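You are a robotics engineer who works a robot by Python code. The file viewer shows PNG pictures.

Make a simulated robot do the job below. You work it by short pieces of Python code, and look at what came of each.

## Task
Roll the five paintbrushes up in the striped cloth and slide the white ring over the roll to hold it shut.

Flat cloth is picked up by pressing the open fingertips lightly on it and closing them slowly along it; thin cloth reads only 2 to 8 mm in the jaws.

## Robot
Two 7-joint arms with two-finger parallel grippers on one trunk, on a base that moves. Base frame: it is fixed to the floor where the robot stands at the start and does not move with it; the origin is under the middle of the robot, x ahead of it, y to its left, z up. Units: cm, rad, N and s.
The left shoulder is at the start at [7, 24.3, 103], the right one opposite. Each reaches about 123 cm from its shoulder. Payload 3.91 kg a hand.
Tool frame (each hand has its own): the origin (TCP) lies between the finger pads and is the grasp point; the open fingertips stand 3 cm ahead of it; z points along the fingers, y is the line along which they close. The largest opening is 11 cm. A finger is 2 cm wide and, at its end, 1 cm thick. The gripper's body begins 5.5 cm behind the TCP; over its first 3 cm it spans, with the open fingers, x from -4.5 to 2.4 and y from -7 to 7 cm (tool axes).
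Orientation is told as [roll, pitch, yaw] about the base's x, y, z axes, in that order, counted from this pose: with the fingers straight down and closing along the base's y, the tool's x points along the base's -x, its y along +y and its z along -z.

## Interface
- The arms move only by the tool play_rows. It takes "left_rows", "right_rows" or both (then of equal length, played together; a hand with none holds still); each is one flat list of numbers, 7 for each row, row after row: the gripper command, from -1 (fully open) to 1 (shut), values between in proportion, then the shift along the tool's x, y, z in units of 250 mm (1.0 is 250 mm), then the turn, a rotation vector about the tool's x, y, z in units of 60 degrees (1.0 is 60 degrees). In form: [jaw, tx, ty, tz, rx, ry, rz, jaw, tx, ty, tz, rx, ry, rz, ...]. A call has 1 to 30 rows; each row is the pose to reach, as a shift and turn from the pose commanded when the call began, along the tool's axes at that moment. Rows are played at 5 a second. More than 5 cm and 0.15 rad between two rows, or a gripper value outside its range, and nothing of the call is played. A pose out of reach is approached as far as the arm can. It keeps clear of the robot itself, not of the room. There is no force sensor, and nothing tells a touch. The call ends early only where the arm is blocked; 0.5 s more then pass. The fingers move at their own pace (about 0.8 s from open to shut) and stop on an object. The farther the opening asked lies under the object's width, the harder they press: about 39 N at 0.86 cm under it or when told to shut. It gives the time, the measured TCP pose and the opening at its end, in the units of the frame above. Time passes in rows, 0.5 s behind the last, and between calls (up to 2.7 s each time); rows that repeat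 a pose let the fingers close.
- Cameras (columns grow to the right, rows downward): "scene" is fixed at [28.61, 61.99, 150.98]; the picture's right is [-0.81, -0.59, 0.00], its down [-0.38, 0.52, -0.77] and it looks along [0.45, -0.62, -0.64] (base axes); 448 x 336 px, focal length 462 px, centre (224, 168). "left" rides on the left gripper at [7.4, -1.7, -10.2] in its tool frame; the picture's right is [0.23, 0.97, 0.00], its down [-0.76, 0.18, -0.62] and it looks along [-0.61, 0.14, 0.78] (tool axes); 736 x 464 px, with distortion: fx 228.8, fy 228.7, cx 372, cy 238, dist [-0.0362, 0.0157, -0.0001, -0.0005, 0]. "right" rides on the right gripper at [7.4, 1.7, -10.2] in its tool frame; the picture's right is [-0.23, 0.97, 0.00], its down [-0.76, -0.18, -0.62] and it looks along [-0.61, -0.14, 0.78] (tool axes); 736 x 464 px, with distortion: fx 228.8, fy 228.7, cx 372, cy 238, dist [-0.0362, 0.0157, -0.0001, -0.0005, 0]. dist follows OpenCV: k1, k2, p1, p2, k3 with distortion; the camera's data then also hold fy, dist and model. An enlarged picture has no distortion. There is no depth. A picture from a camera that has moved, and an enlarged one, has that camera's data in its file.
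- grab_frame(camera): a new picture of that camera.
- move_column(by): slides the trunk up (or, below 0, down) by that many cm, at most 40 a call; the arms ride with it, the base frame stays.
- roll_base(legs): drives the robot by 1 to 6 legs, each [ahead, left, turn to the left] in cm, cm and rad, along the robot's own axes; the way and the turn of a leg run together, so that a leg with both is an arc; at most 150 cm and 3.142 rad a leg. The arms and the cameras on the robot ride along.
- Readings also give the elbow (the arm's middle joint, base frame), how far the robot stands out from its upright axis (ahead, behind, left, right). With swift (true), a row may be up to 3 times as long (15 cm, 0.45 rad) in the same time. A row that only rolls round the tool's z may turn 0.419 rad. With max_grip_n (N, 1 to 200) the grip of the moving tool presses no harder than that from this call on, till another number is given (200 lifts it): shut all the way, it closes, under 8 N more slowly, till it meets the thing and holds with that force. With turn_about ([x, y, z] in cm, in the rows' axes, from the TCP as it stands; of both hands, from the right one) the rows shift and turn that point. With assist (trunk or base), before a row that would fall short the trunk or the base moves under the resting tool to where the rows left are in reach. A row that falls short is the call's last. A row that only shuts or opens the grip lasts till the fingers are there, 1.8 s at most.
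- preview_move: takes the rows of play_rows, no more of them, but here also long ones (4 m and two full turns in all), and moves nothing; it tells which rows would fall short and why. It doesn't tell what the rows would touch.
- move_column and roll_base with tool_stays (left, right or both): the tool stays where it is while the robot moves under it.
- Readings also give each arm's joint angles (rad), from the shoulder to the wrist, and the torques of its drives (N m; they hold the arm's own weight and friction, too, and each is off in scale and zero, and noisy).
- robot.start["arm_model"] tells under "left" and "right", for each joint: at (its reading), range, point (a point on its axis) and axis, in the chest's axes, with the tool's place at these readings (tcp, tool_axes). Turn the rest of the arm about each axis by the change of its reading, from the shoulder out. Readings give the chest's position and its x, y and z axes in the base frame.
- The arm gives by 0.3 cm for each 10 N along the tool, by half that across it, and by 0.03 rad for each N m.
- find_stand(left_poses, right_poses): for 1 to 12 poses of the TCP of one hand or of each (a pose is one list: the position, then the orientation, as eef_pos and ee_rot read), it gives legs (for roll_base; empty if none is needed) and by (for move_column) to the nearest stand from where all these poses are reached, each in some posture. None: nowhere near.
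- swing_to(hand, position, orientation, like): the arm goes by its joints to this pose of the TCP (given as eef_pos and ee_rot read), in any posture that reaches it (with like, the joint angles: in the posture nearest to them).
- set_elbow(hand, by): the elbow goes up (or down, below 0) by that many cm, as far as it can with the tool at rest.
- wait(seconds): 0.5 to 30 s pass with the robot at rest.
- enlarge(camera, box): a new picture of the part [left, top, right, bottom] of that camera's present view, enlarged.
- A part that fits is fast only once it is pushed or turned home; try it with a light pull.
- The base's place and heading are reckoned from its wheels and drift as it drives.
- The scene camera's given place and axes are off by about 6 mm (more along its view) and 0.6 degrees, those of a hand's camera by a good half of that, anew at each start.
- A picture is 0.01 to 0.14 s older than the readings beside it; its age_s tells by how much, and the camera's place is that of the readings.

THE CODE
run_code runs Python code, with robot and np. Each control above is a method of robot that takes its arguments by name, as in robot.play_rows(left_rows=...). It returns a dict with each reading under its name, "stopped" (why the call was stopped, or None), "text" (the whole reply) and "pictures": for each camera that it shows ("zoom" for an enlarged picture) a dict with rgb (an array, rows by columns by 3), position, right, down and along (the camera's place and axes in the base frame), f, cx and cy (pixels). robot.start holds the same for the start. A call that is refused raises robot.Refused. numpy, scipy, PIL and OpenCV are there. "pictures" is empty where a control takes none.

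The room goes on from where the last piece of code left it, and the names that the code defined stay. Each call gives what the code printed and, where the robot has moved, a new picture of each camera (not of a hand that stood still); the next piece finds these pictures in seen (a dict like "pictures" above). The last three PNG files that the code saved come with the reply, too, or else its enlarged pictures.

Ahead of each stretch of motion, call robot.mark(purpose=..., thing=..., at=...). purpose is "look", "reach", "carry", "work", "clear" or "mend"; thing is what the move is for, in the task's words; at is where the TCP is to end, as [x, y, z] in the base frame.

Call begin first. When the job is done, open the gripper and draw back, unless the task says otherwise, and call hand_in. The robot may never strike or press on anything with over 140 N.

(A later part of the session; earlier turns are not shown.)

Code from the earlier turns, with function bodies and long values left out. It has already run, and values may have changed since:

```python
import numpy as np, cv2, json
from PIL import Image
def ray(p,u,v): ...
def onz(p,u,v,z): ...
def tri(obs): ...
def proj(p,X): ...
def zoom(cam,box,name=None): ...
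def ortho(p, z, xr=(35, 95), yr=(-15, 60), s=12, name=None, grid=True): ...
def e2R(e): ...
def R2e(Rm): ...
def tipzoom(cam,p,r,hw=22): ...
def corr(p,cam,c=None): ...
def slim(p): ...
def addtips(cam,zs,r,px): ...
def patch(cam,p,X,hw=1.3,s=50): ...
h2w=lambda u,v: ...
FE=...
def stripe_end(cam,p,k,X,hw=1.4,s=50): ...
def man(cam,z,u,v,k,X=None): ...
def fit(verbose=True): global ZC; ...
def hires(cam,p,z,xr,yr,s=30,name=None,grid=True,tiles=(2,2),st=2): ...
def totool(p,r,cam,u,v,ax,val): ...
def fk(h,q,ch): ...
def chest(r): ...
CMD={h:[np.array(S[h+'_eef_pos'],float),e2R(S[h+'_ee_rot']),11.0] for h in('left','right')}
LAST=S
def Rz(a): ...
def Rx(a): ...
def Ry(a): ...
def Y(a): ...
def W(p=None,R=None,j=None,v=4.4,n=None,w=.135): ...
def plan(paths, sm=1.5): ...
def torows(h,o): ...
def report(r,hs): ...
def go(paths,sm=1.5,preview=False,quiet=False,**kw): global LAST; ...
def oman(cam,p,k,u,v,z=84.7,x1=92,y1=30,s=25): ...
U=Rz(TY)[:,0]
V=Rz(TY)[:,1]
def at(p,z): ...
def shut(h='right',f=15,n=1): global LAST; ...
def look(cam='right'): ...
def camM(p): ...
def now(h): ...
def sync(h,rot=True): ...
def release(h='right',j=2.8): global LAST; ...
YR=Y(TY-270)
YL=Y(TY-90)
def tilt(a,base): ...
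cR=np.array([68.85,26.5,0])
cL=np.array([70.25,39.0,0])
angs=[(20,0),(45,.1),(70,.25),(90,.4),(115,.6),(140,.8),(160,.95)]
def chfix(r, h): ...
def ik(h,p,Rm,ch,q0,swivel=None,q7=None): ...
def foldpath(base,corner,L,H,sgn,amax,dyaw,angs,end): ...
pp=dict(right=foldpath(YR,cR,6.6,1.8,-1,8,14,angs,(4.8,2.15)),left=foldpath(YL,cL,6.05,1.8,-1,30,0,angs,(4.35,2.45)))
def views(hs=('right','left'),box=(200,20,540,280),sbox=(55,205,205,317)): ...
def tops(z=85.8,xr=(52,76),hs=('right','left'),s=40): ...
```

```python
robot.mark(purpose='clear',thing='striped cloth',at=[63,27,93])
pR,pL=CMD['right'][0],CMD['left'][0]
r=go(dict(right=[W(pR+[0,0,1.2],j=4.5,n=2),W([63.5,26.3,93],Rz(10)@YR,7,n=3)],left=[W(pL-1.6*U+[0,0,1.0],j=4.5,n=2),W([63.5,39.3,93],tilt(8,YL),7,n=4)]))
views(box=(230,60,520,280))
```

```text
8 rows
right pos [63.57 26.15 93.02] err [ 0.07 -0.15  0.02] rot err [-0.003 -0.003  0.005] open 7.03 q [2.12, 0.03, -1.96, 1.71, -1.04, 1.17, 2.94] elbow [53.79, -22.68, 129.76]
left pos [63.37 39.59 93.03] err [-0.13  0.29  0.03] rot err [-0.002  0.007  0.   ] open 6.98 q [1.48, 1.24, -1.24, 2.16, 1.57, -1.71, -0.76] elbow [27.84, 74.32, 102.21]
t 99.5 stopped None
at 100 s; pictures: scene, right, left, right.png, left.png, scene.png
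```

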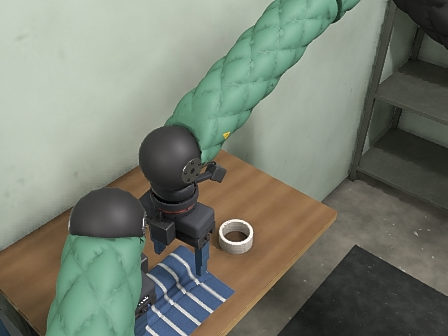

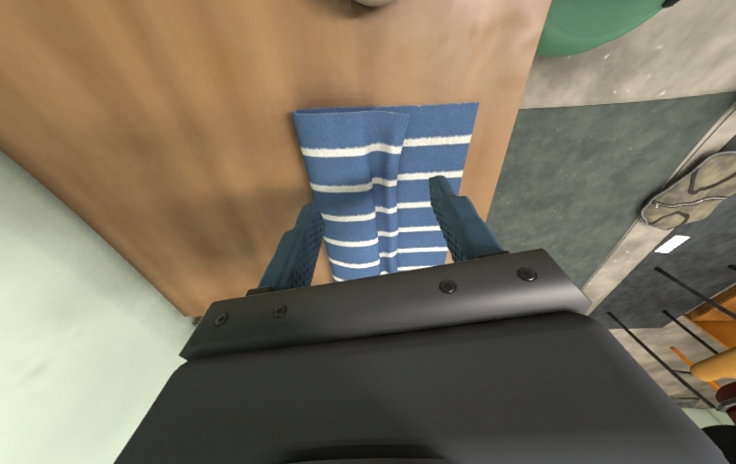

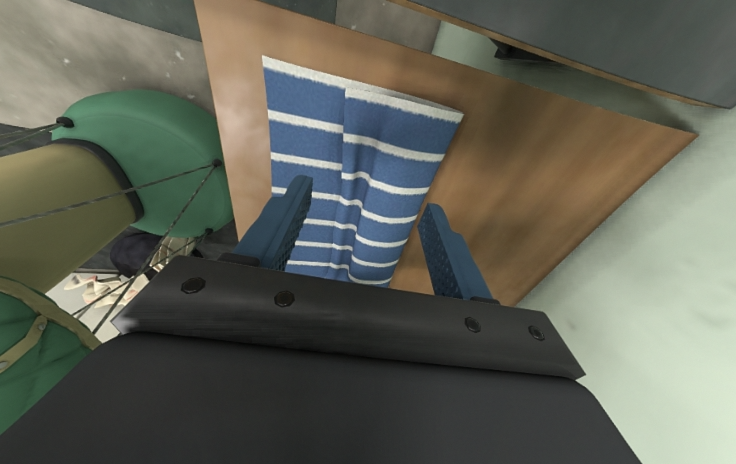

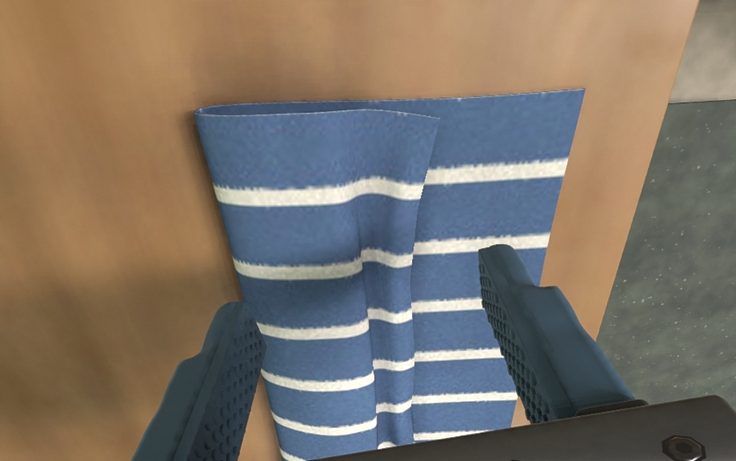

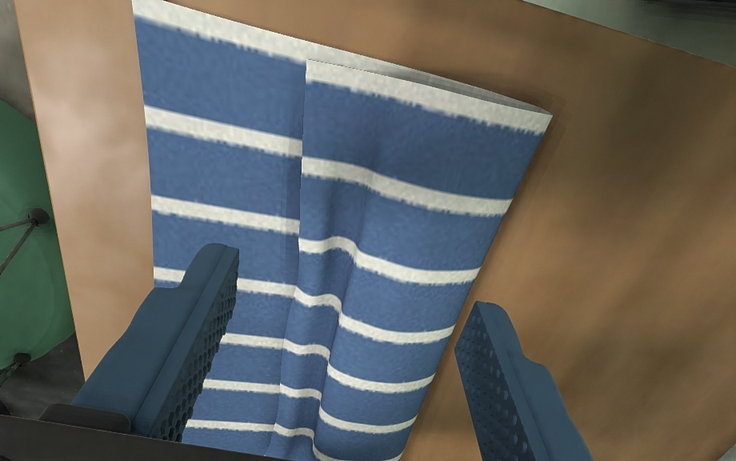

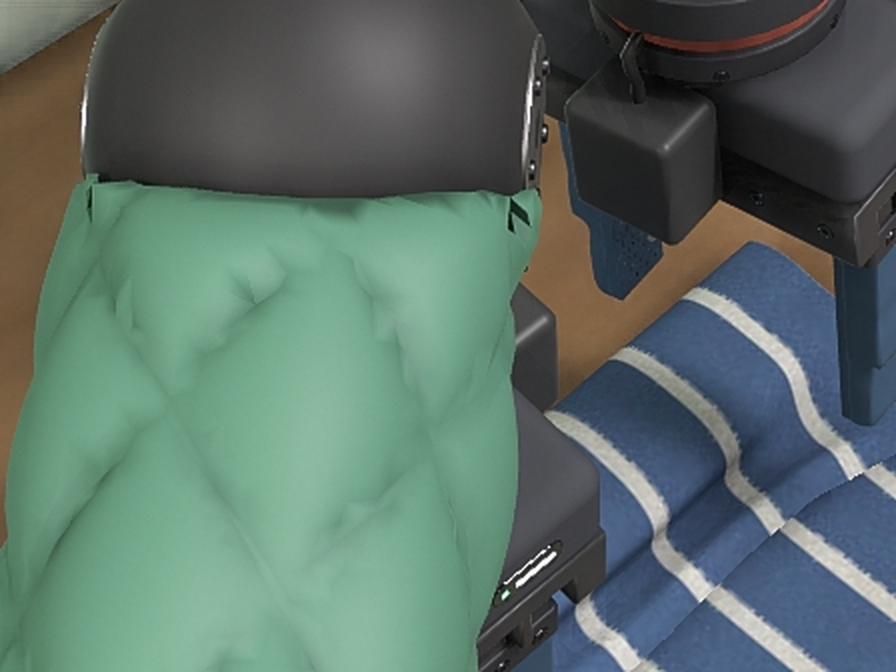

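```python
O=np.array([0,0,0.])
def uv_(p): p=np.array(p,float);return np.array([p[0]*U[0]+p[1]*U[1],p[0]*V[0]+p[1]*V[1]])
def xy(u,v,z=0): return u*U+v*V+np.array([0,0,z])
print({k:uv_(FE[k]).round(2).tolist() for k in FE if k[0] in 'fn'})
def plane_img(cam,pic,org,ex,ey,xr,yr,s=50,st=1,lab=True):
    # picture right = ex, picture up = ey
    H=int((yr[1]-yr[0])*s);Wd=int((xr[1]-xr[0])*s)
    a=xr[0]+(np.arange(Wd)+.5)/s;b=yr[1]-(np.arange(H)+.5)/s
    G=org+a[None,:,None]*ex+b[:,None,None]*ey
    uv=proj(corr(pic,cam),G.reshape(-1,3));h,w=pic['rgb'].shape[:2]
    bx=[max(0,uv[:,0].min()-4),max(0,uv[:,1].min()-4),min(w,uv[:,0].max()+4),min(h,uv[:,1].max()+4)]
    if bx[2]-bx[0]<12 or bx[3]-bx[1]<12: return np.zeros((H,Wd,3),np.uint8)
    z=zoom(cam,[int(x) for x in bx]);uv=proj(corr(z,cam),G.reshape(-1,3)).reshape(H,Wd,2).astype(np.float32)
    im=np.ascontiguousarray(cv2.remap(z['rgb'],uv[...,0],uv[...,1],cv2.INTER_CUBIC));ov=im.copy()
    for x in np.arange(np.ceil(xr[0]),xr[1],st): c=int((x-xr[0])*s);cv2.line(ov,(c,0),(c,H),(255,255,0),1)
    for y in np.arange(np.ceil(yr[0]),yr[1],st): c=int((yr[1]-y)*s);cv2.line(ov,(0,c),(Wd,c),(255,255,0),1)
    im=cv2.addWeighted(ov,.25,im,.75,0)
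    for x in np.arange(np.ceil(xr[0]),xr[1],st): cv2.putText(im,'%d'%x,(int((x-xr[0])*s)+2,11),0,.4,(255,255,0),1)
    for y in np.arange(np.ceil(yr[0]),yr[1],st): cv2.putText(im,'%d'%y,(2,int((yr[1]-y)*s)-2),0,.4,(255,255,0),1)
    return im
pr=now('right')[2];pl=now('left')[2]
a=plane_img('right',pr,np.array([0,0,84.1]),-V,U,(-44,-24),(50,70),s=40);b=plane_img('left',pl,np.array([0,0,84.1]),-V,U,(-54,-34),(50,70),s=40)
Image.fromarray(np.hstack([b,a])).save('a.png')
a=plane_img('right',pr,np.array([0,0,85.9]),-V,U,(-44,-24),(50,70),s=40);b=plane_img('left',pl,np.array([0,0,85.9]),-V,U,(-54,-34),(50,70),s=40)
Image.fromarray(np.hstack([b,a])).save('b.png')
```

```text
{'f0': [76.05, 50.85], 'f1': [76.06, 47.89], 'f2': [76.14, 44.93], 'f3': [76.29, 41.94], 'f4': [76.36, 38.97], 'f5': [76.28, 35.98], 'f6': [76.11, 32.98], 'f7': [76.03, 29.99], 'f8': [76.22, 26.68], 'n0': [52.05, 50.92], 'n1': [52.25, 47.89], 'n2': [52.32, 44.9], 'n3': [52.28, 41.91], 'n4': [52.25, 38.93], 'n5': [52.29, 36.0], 'n6': [52.29, 33.01], 'n7': [52.18, 30.03], 'n8': [52.08, 26.69]}
at 100 s; pictures: a.png, b.png
```

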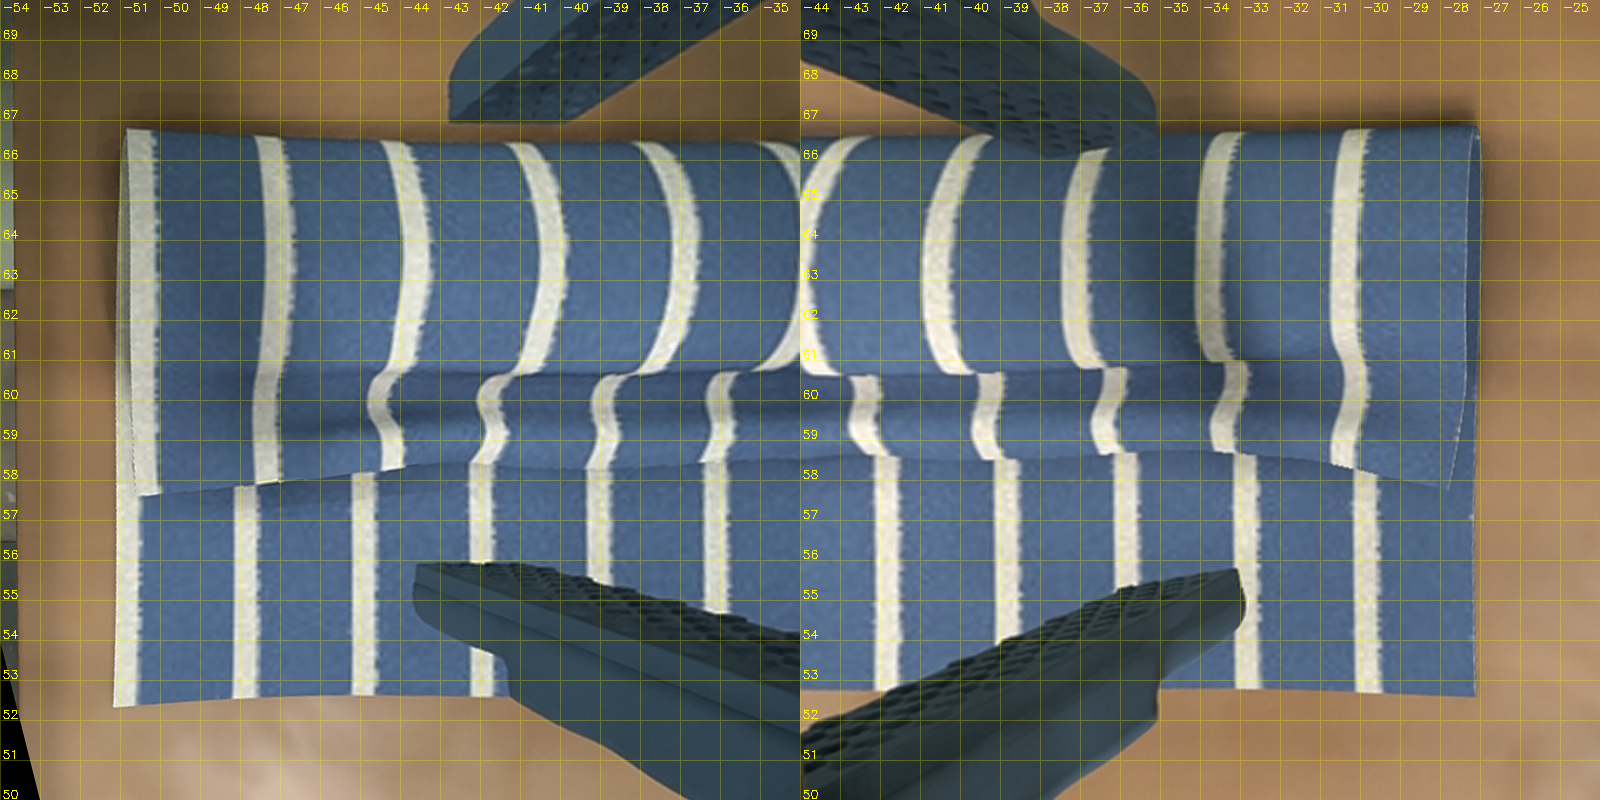

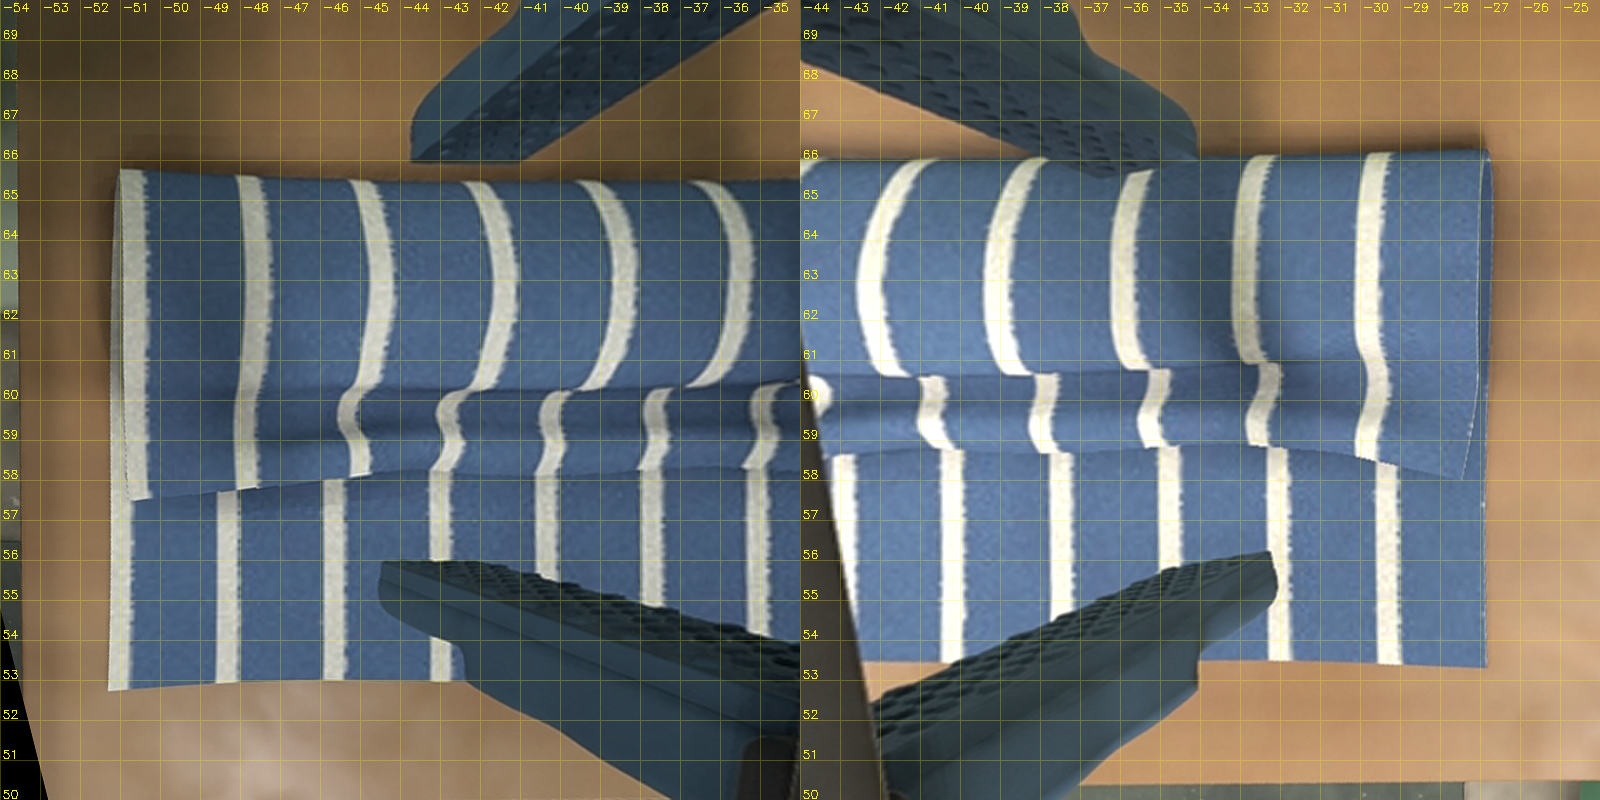

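```python
BASE={'right':Rz(12)@YR,'left':YL};SG={'right':1,'left':-1}
def pinpose(h,u,v,z,j,a):
    # u,v: near finger's inner face; z: its lowest point
    Rm=tilt(a,BASE[h]);p=xy(u,v,0)-Rm@np.array([0,SG[h]*j/2,3.]);p[2]=z-(Rm@np.array([0,SG[h]*(j/2+.65),3.]))[2]
    return p,Rm,j
sync('right');sync('left')
VP={'right':31.7,'left':45.2};J0={'right':5.5,'left':5.05}
pp={h:[W(*pinpose(h,54.1,VP[h],87.0,J0[h],4.4),v=2),W(*pinpose(h,54.1,VP[h],85.0,J0[h],4.4),v=1),W(*pinpose(h,54.1,VP[h],83.95,J0[h],4.4),v=.45),W(n=1)] for h in('right','left')}
go(pp,preview=True)
```

```text
sync right [63.48 26.12 93.12] off [-0.02 -0.18  0.12] [-0.0028 -0.0039  0.002 ]
sync left [63.39 39.58 93.09] off [-0.11  0.28  0.09] [-0.0027  0.0081 -0.0002]
10 rows: every row is in reach
at 100 s; pictures: scene
```

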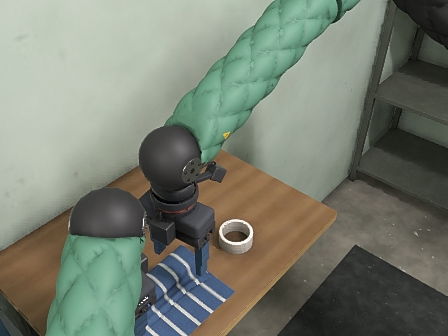

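```python
robot.mark(purpose='reach',thing='striped cloth',at=pp['right'][2]['p'].tolist())
r=go(pp,sm=1)
def state(hs=('right','left')):
    for h in hs:
        p,Rm,_=now(h);j=LAST[h+'_opening']
        a=p+Rm@np.array([0,SG[h]*j/2,3]);b=p-Rm@np.array([0,SG[h]*j/2,-3])
        print(h,'err',(p-CMD[h][0]).round(2),'j',j,'near tip',uv_(a).round(2),a[2].round(2),'far tip',uv_(b).round(2),b[2].round(2))
def tv(z=85.9,ur=(50,70),name='a.png',s=40):
    a=plane_img('right',now('right')[2],np.array([0,0,z]),-V,U,(-42,-24),ur,s=s);b=plane_img('left',now('left')[2],np.array([0,0,z]),-V,U,(-54,-36),ur,s=s)
    Image.fromarray(np.hstack([b,a])).save(name)
state();tv(85.0)
for h in('right','left'): zoom(h,[210,30,530,280],h+'.png')
```

```text
9 rows
right pos [59.12 26.92 87.28] err [-0.22  0.11  0.08] rot err [0.004 0.007 0.004] open 5.54 q [2.2, -0.06, -2.09, 1.81, -1.06, 0.96, 3.02] elbow [51.63, -17.91, 132.98]
left pos [60.43 39.63 87.36] err [ 0.04 -0.06  0.18] rot err [0.005 0.004 0.001] open 5.02 q [1.4, 1.28, -1.29, 2.22, 1.53, -1.66, -0.74] elbow [25.97, 74.99, 100.98]
t 101.4 stopped None
right err [-0.08  0.29  0.01] j 5.54 near tip [53.95 31.99] 84.02 far tip [59.36 33.12] 84.4
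left err [ 0.16 -0.04  0.3 ] j 5.02 near tip [54.26 45.19] 84.31 far tip [59.27 45.2 ] 84.67
at 101 s; pictures: scene, right, left, a.png, right.png, left.png
```

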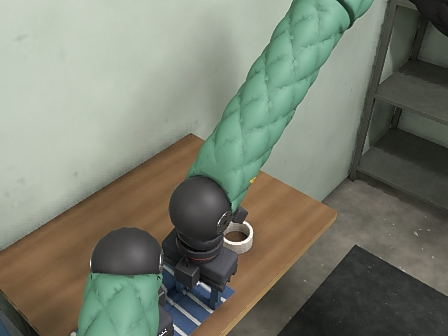

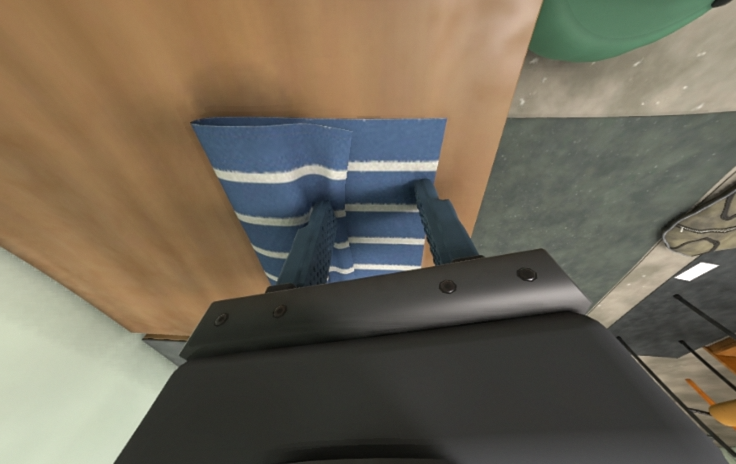

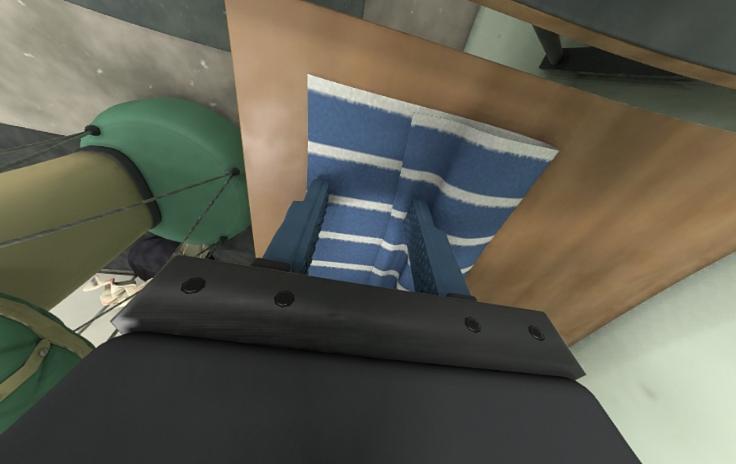

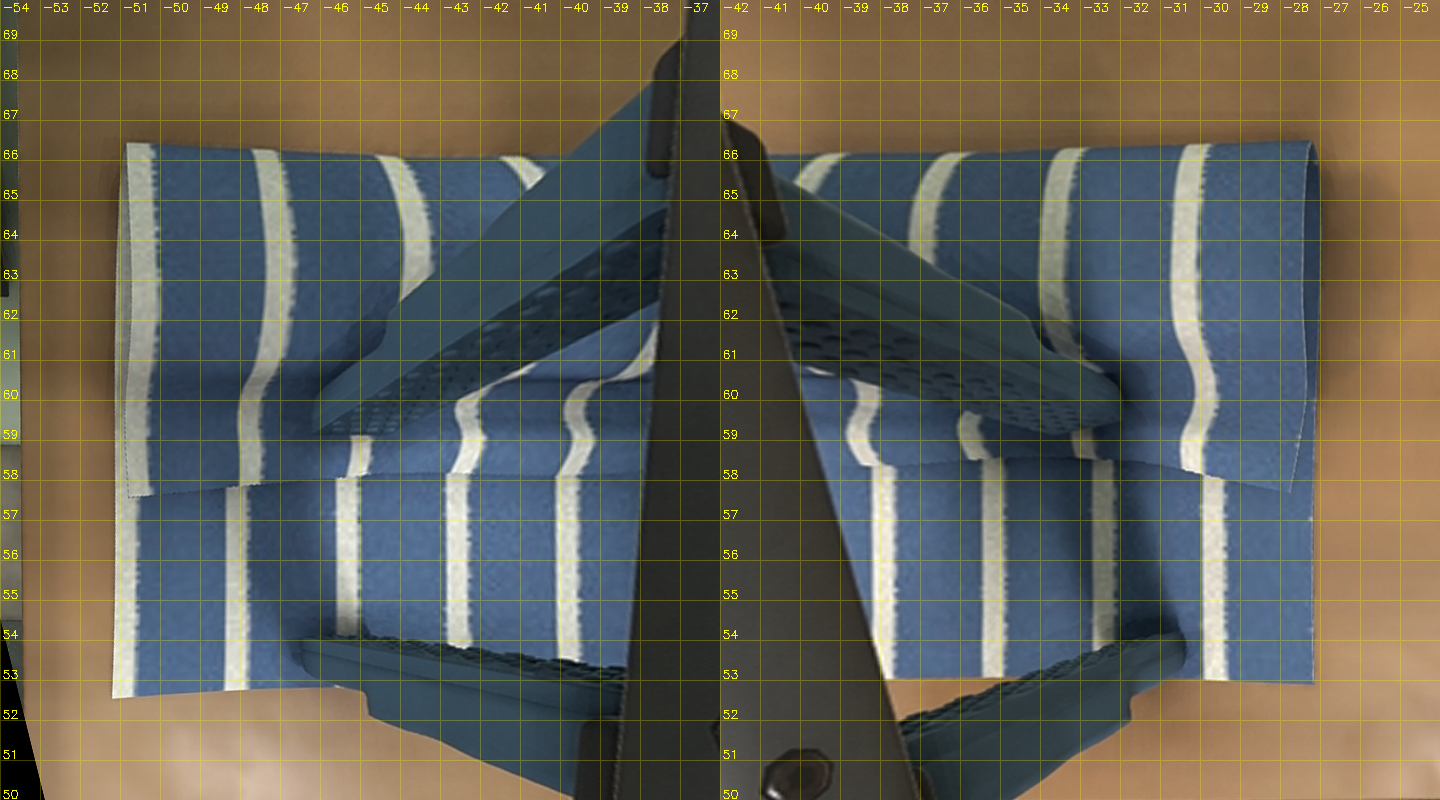

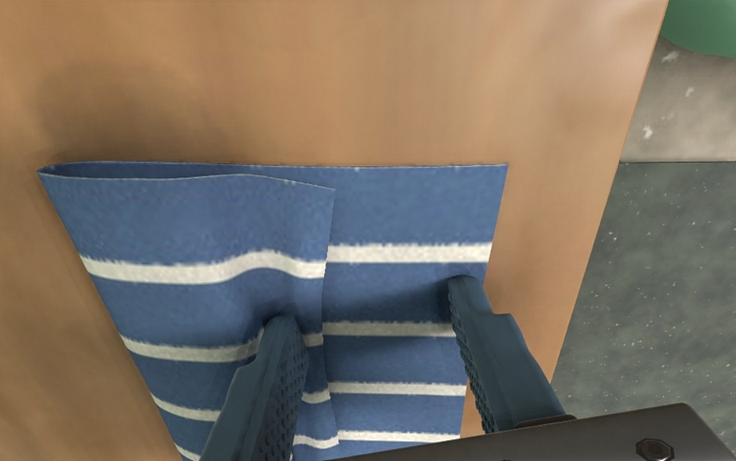

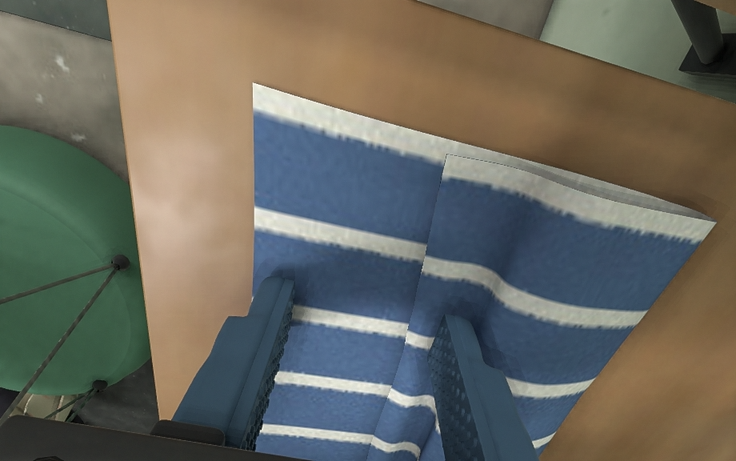

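```python
J1={'right':8.0,'left':6.6};A1={'right':3.7,'left':4.0}
pp={h:[W(*pinpose(h,54.1,VP[h],83.85,J0[h],4.4),n=1),W(*pinpose(h,54.1,VP[h],83.85,J1[h],A1[h]),n=5),W(n=1)] for h in('right','left')}
robot.mark(purpose='work',thing='striped cloth',at=pp['right'][1]['p'].tolist())
r=go(pp,sm=0,max_grip_n=20)
state();tv(85.5)
for h in('right','left'): zoom(h,[210,30,530,280],h+'.png')
```

```text
7 rows
right pos [60.56 27.08 87.3 ] err [-0.06  0.13  0.16] rot err [-0.001  0.017 -0.003] open 7.76 q [2.18, -0.06, -2.08, 1.78, -1.04, 0.98, 2.98] elbow [52.13, -17.77, 132.0]
left pos [61.23 39.61 87.37] err [ 0.05 -0.01  0.25] rot err [ 0.008  0.006 -0.001] open 6.63 q [1.4, 1.26, -1.29, 2.2, 1.53, -1.68, -0.74] elbow [26.88, 74.77, 100.55]
t 103.1 stopped None
right err [0.03 0.09 0.17] j 7.76 near tip [54.19 31.82] 84.13 far tip [61.78 33.39] 84.5
left err [-0.16  0.05  0.38] j 6.63 near tip [53.9  45.25] 84.29 far tip [60.51 45.25] 84.71
at 103 s; pictures: scene, right, left, a.png, right.png, left.png
```

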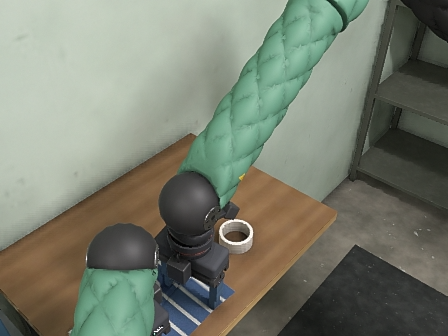

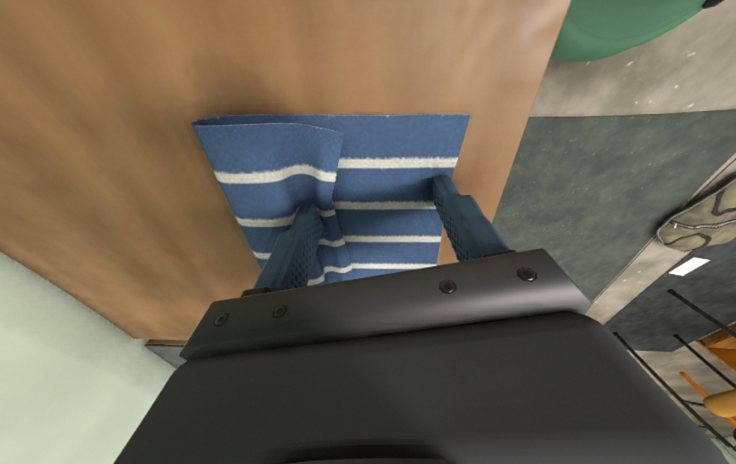

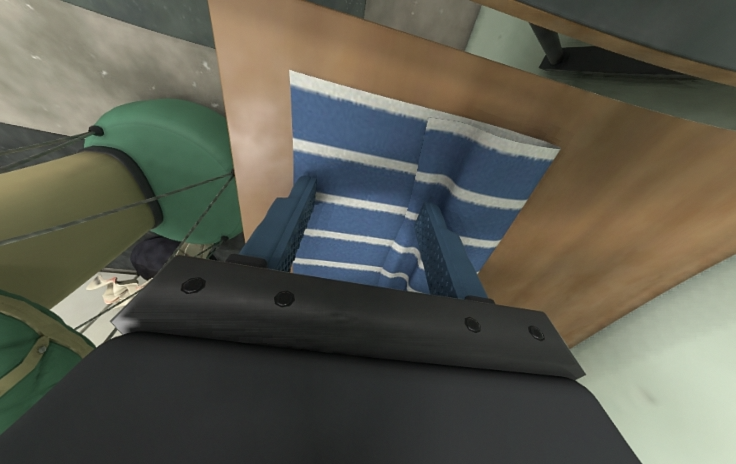

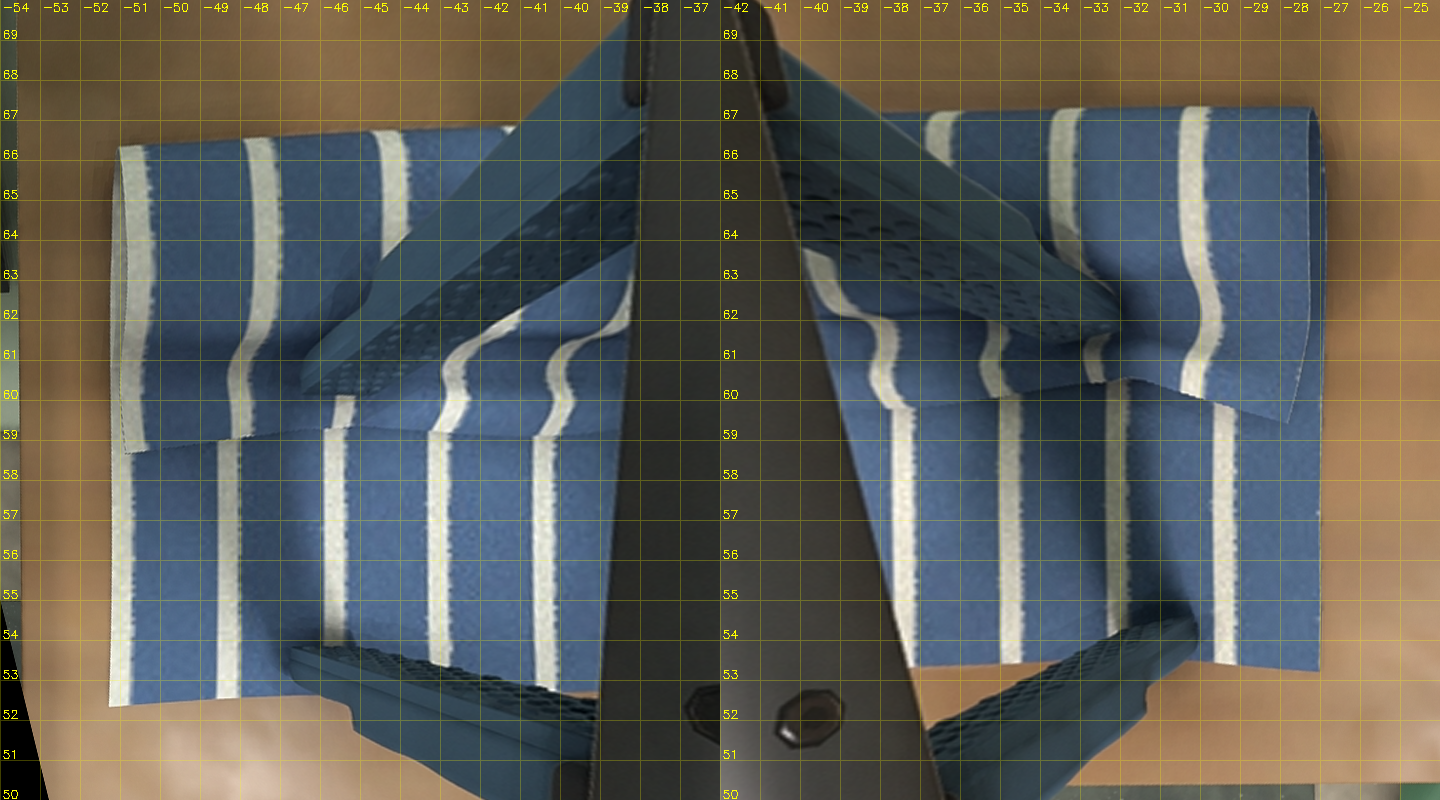

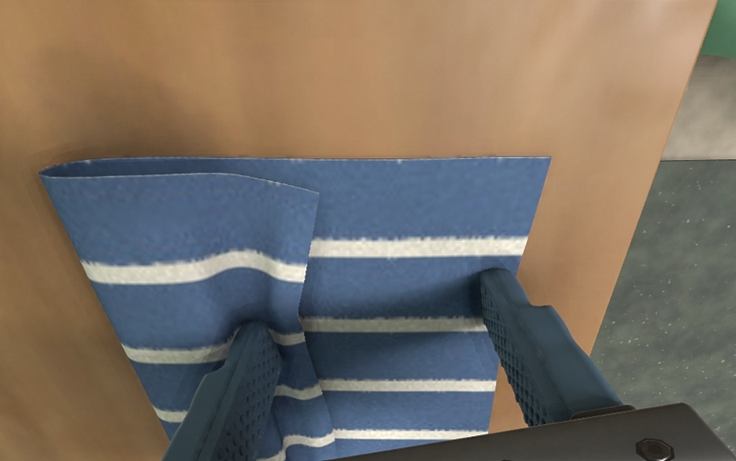

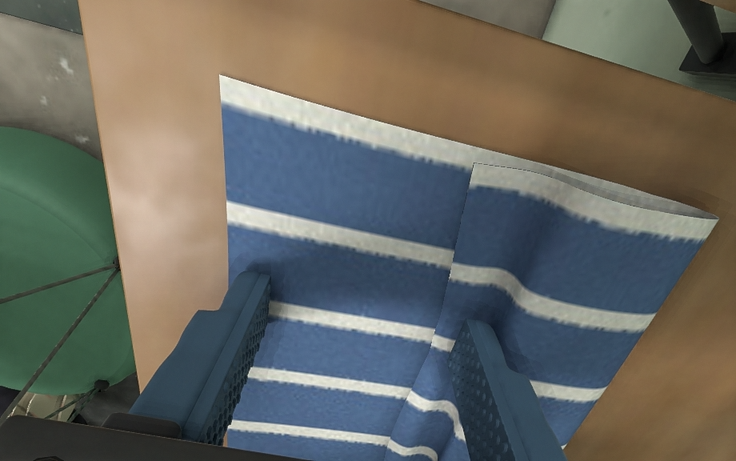

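```python
J2={'right':9.0,'left':7.4};A2={'right':4.7,'left':3.6}
pp={h:[W(*pinpose(h,54.1,VP[h],83.85,J2[h],A2[h]),n=2),W(n=2)] for h in('right','left')}
r=go(pp,sm=0)
state();tv(85.5)
for h in('right','left'): zoom(h,[170,30,560,280],h+'.png')
```

```text
4 rows
right pos [60.98 27.08 87.45] err [-0.07  0.07  0.2 ] rot err [ 0.     0.014 -0.004] open 8.98 q [2.18, -0.06, -2.09, 1.77, -1.05, 0.98, 2.99] elbow [51.99, -17.84, 132.54]
left pos [61.44 39.57 87.35] err [-0.16 -0.01  0.23] rot err [ 0.     0.005 -0.002] open 7.45 q [1.4, 1.26, -1.28, 2.19, 1.54, -1.68, -0.75] elbow [26.73, 74.68, 100.79]
t 104.2 stopped None
right err [0.01 0.26 0.18] j 8.98 near tip [54.04 31.99] 84.15 far tip [62.81 33.81] 84.73
left err [-0.02 -0.09  0.33] j 7.45 near tip [54.04 45.11] 84.24 far tip [61.48 45.11] 84.66
at 104 s; pictures: scene, right, left, a.png, right.png, left.png
```

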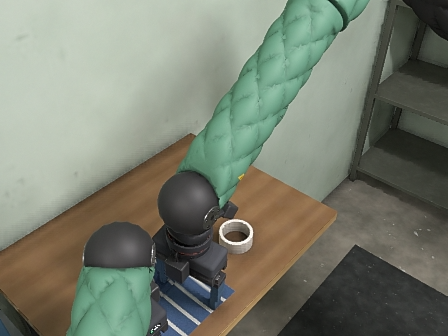

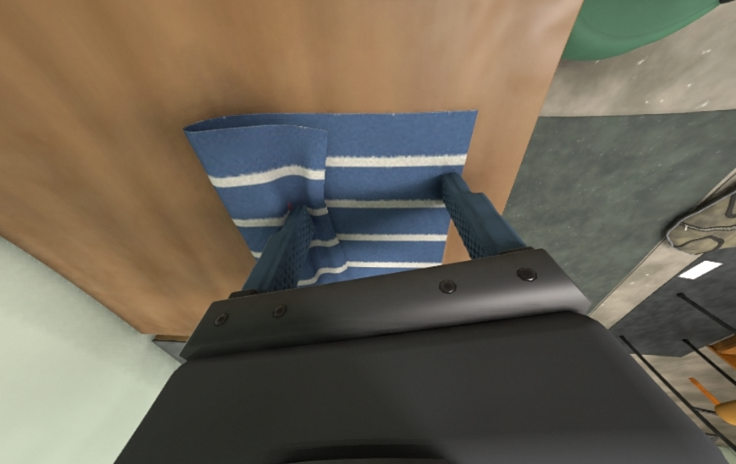

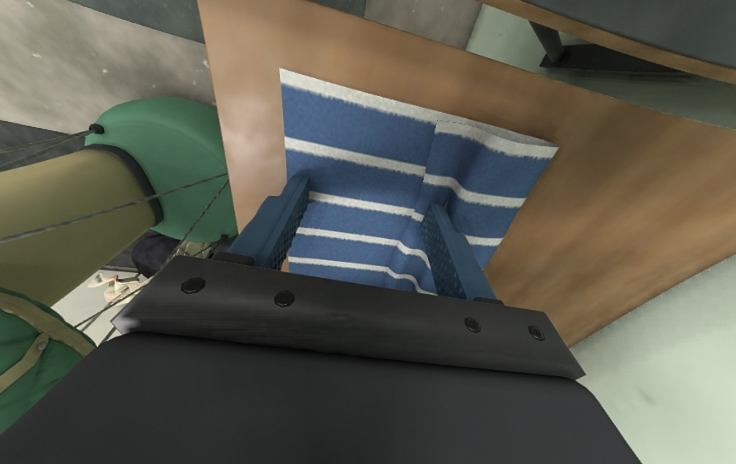

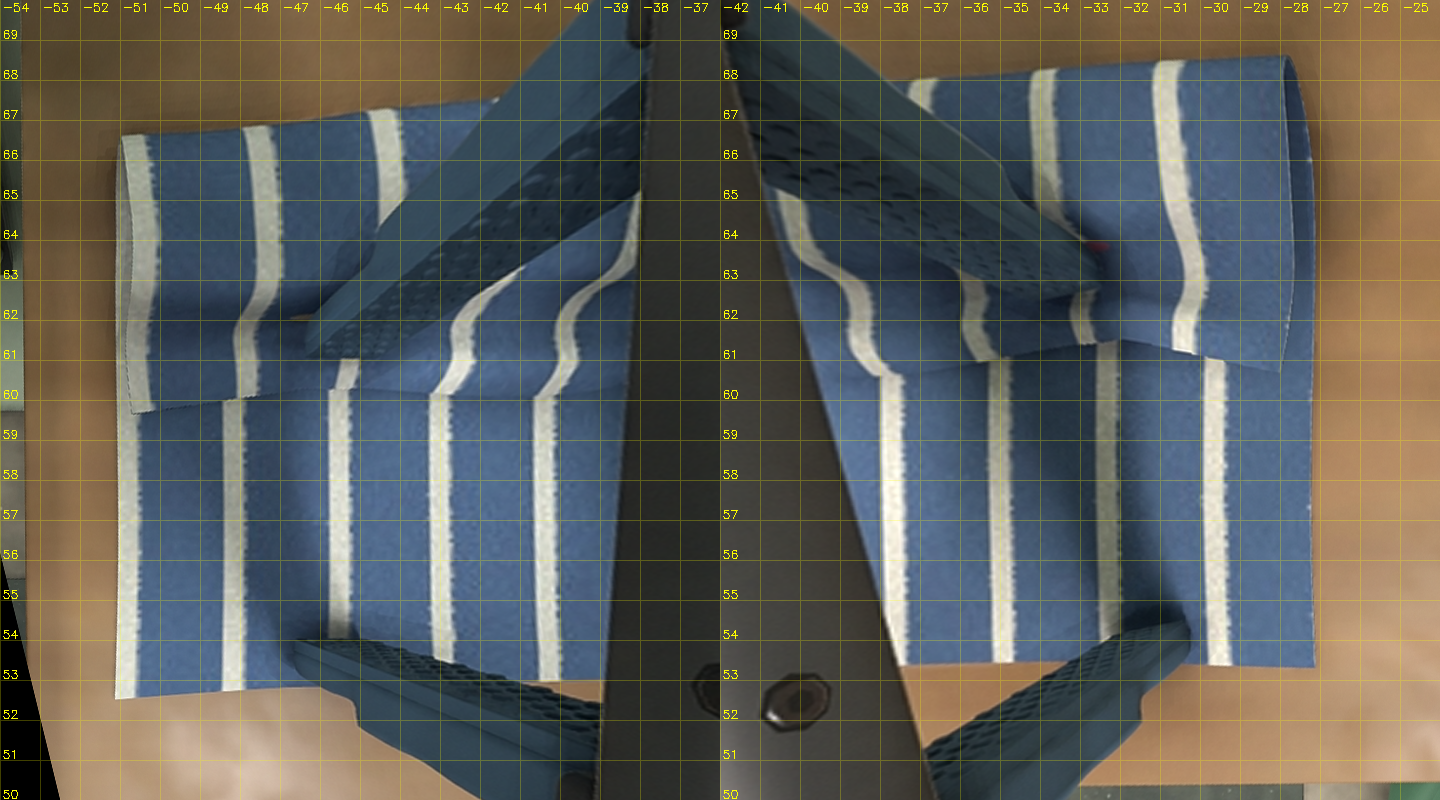

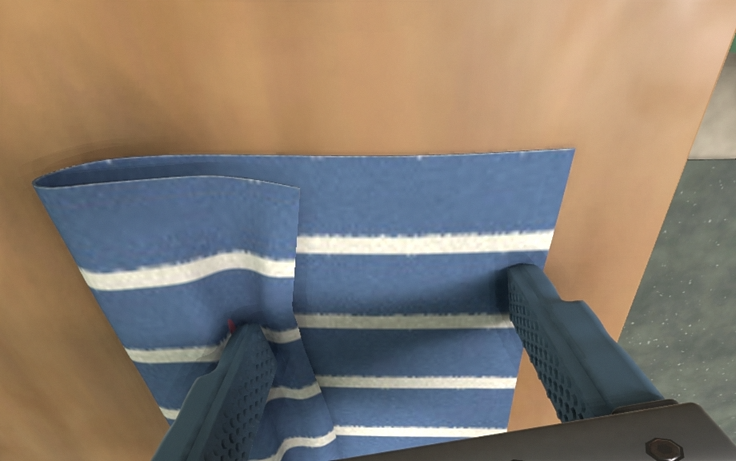

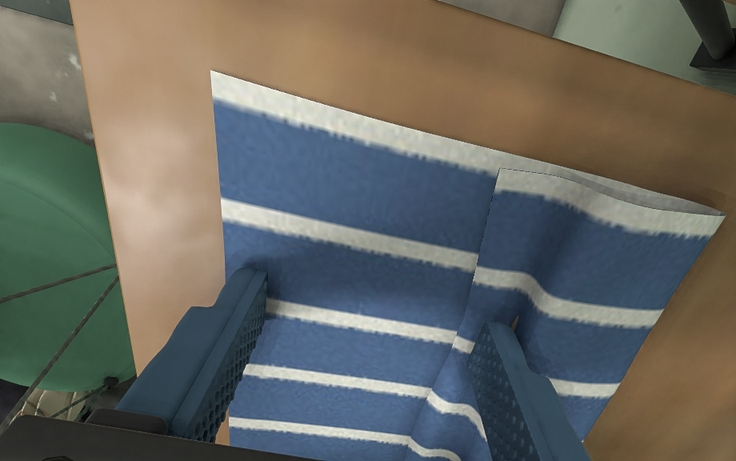

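```python
VQ={'right':31.6,'left':44.3};UE={'right':53.3,'left':52.9}
pp={h:[W(*pinpose(h,54.1,VP[h],84.2,J2[h]-.9,7),n=1.5),W(*pinpose(h,53.9,VP[h],85.3,J2[h]-2.2,5),n=1.5),W(*pinpose(h,UE[h],VQ[h],85.3,3.0,0),n=3)] for h in('right','left')}
go(pp,preview=True,sm=1)
robot.mark(purpose='reach',thing='striped cloth',at=pinpose('right',53.3,31.6,84.1,3,0)[0].tolist())
r=go(pp,sm=1)
state();tv(84.1,name='b.png');tv(85.9)
```

```text
7 rows: every row is in reach
7 rows
right pos [57.24 26.55 88.22] err [-0.29 -0.07 -0.08] rot err [0.001 0.005 0.005] open 3.1 q [2.18, -0.04, -2.05, 1.83, -1.0, 0.99, 2.99] elbow [52.09, -19.06, 132.59]
left pos [58.19 38.92 88.24] err [-0.14 -0.06 -0.06] rot err [ 0.004 -0.003 -0.005] open 3.03 q [1.41, 1.27, -1.27, 2.24, 1.6, -1.73, -0.71] elbow [26.26, 74.69, 101.01]
t 106.8 stopped None
right err [-0.22 -0.07 -0.2 ] j 3.1 near tip [53.02 31.5 ] 85.11 far tip [56.05 32.15] 85.09
left err [ 0.04 -0.04 -0.05] j 3.03 near tip [52.93 44.28] 85.25 far tip [55.96 44.27] 85.26
at 107 s; pictures: scene, right, left, b.png, a.png
```

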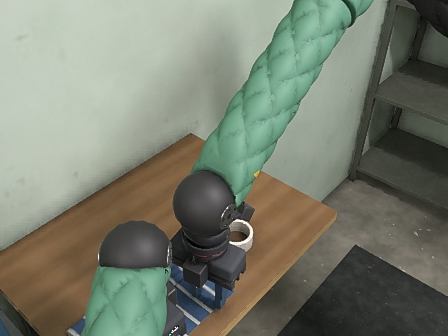

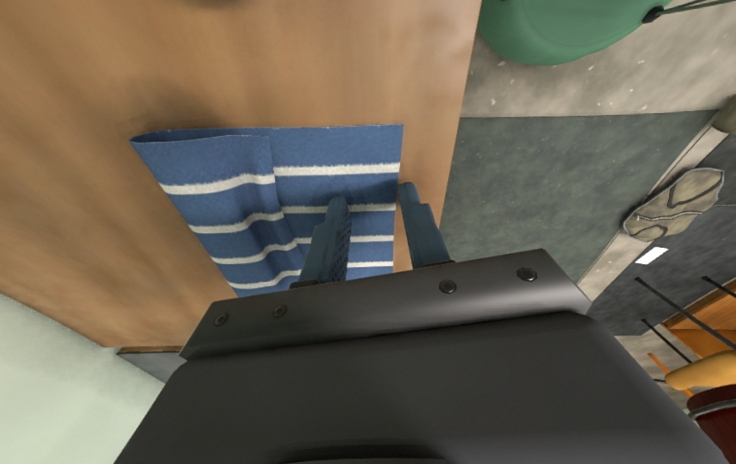

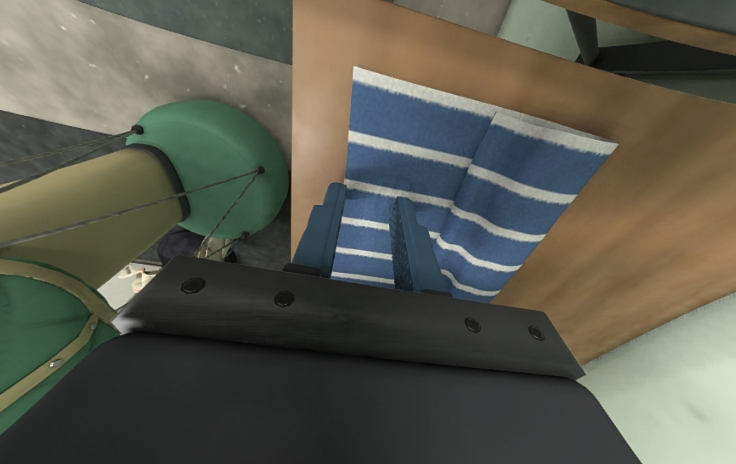

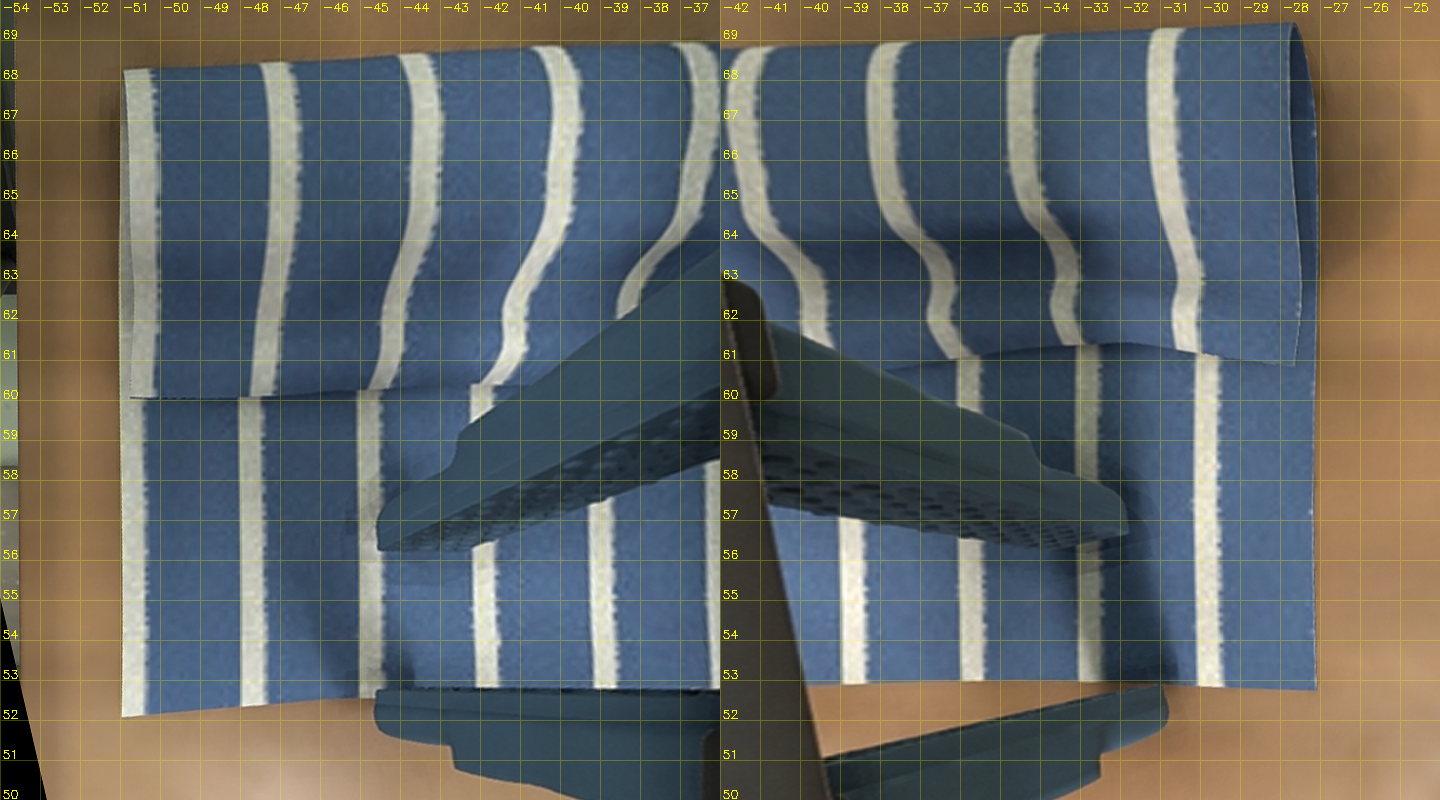

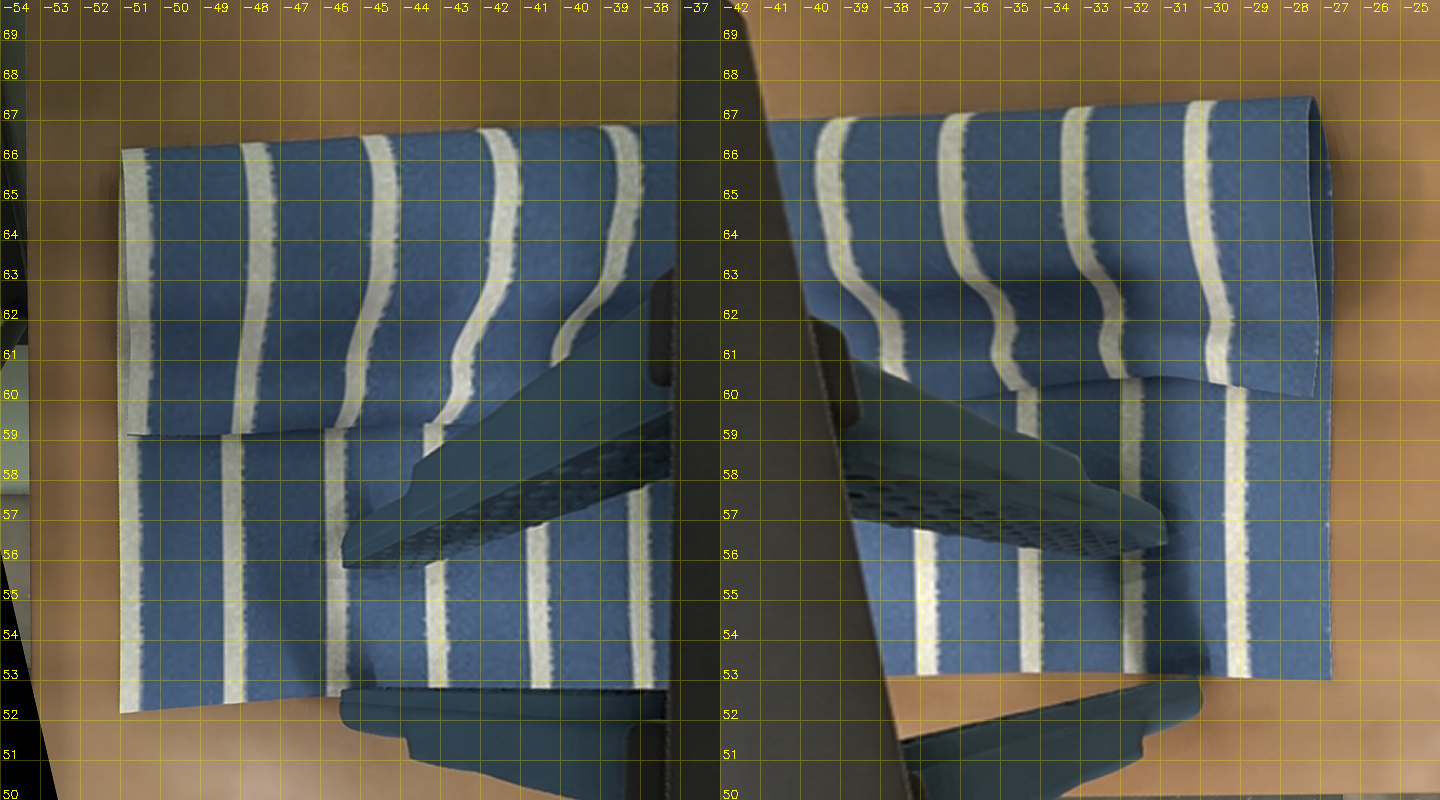

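```python
UE={'right':53.55,'left':53.05}
go({h:[W(*pinpose(h,UE[h],VQ[h],84.5,3.0,0),n=1.2),W(*pinpose(h,UE[h],VQ[h],83.98 if h=='right' else 83.95,3.0,0),n=1.5),W(n=1.5)] for h in('right','left')},sm=.7)
state()
robot.mark(purpose='work',thing='striped cloth',at=(CMD['right'][0]+1.2*U).tolist())
r=go({h:[W(CMD[h][0]-1.2*SG[h]*CMD[h][1][:,1]-[0,0,.04],j=0,n=8),W(n=2)] for h in('right','left')},sm=0)
state();tv(85.0)
for h in('right','left'): zoom(h,[200,60,520,280],h+'.png')
```

```text
5 rows
right pos [57.58 26.63 87.09] err [-0.2   0.04  0.11] rot err [0.006 0.003 0.006] open 3.0 q [2.17, -0.04, -2.06, 1.82, -1.02, 0.97, 2.99] elbow [52.42, -18.85, 132.27]
left pos [58.52 38.97 87.15] err [0.04 0.   0.2 ] rot err [ 0.004 -0.002 -0.005] open 3.04 q [1.39, 1.27, -1.28, 2.23, 1.58, -1.72, -0.72] elbow [26.27, 75.16, 100.51]
t 108.0 stopped None
right err [-0.21  0.09 -0.  ] j 3.0 near tip [53.32 31.68] 83.98 far tip [56.25 32.32] 83.98
left err [-0.01 -0.05  0.3 ] j 3.04 near tip [53.02 44.26] 84.25 far tip [56.06 44.26] 84.26
10 rows
right pos [58.78 26.7  87.15] err [-0.19 -0.03  0.21] rot err [0.005 0.009 0.004] open 0.23 q [2.16, -0.04, -2.06, 1.8, -1.01, 0.99, 2.97] elbow [52.78, -18.6, 131.65]
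left pos [59.63 38.79 87.09] err [-0.04 -0.07  0.18] rot err [ 0.001 -0.005 -0.009] open 0.62 q [1.39, 1.26, -1.27, 2.21, 1.57, -1.71, -0.73] elbow [26.92, 74.54, 100.51]
t 110.3 stopped None
right err [-0.16  0.01  0.15] j 0.23 near tip [55.9  32.13] 84.09 far tip [56.12 32.18] 84.09
left err [ 0.02 -0.03  0.37] j 0.62 near tip [55.49 44.28] 84.28 far tip [56.11 44.28] 84.28
at 110 s; pictures: scene, right, left, a.png, right.png, left.png
```

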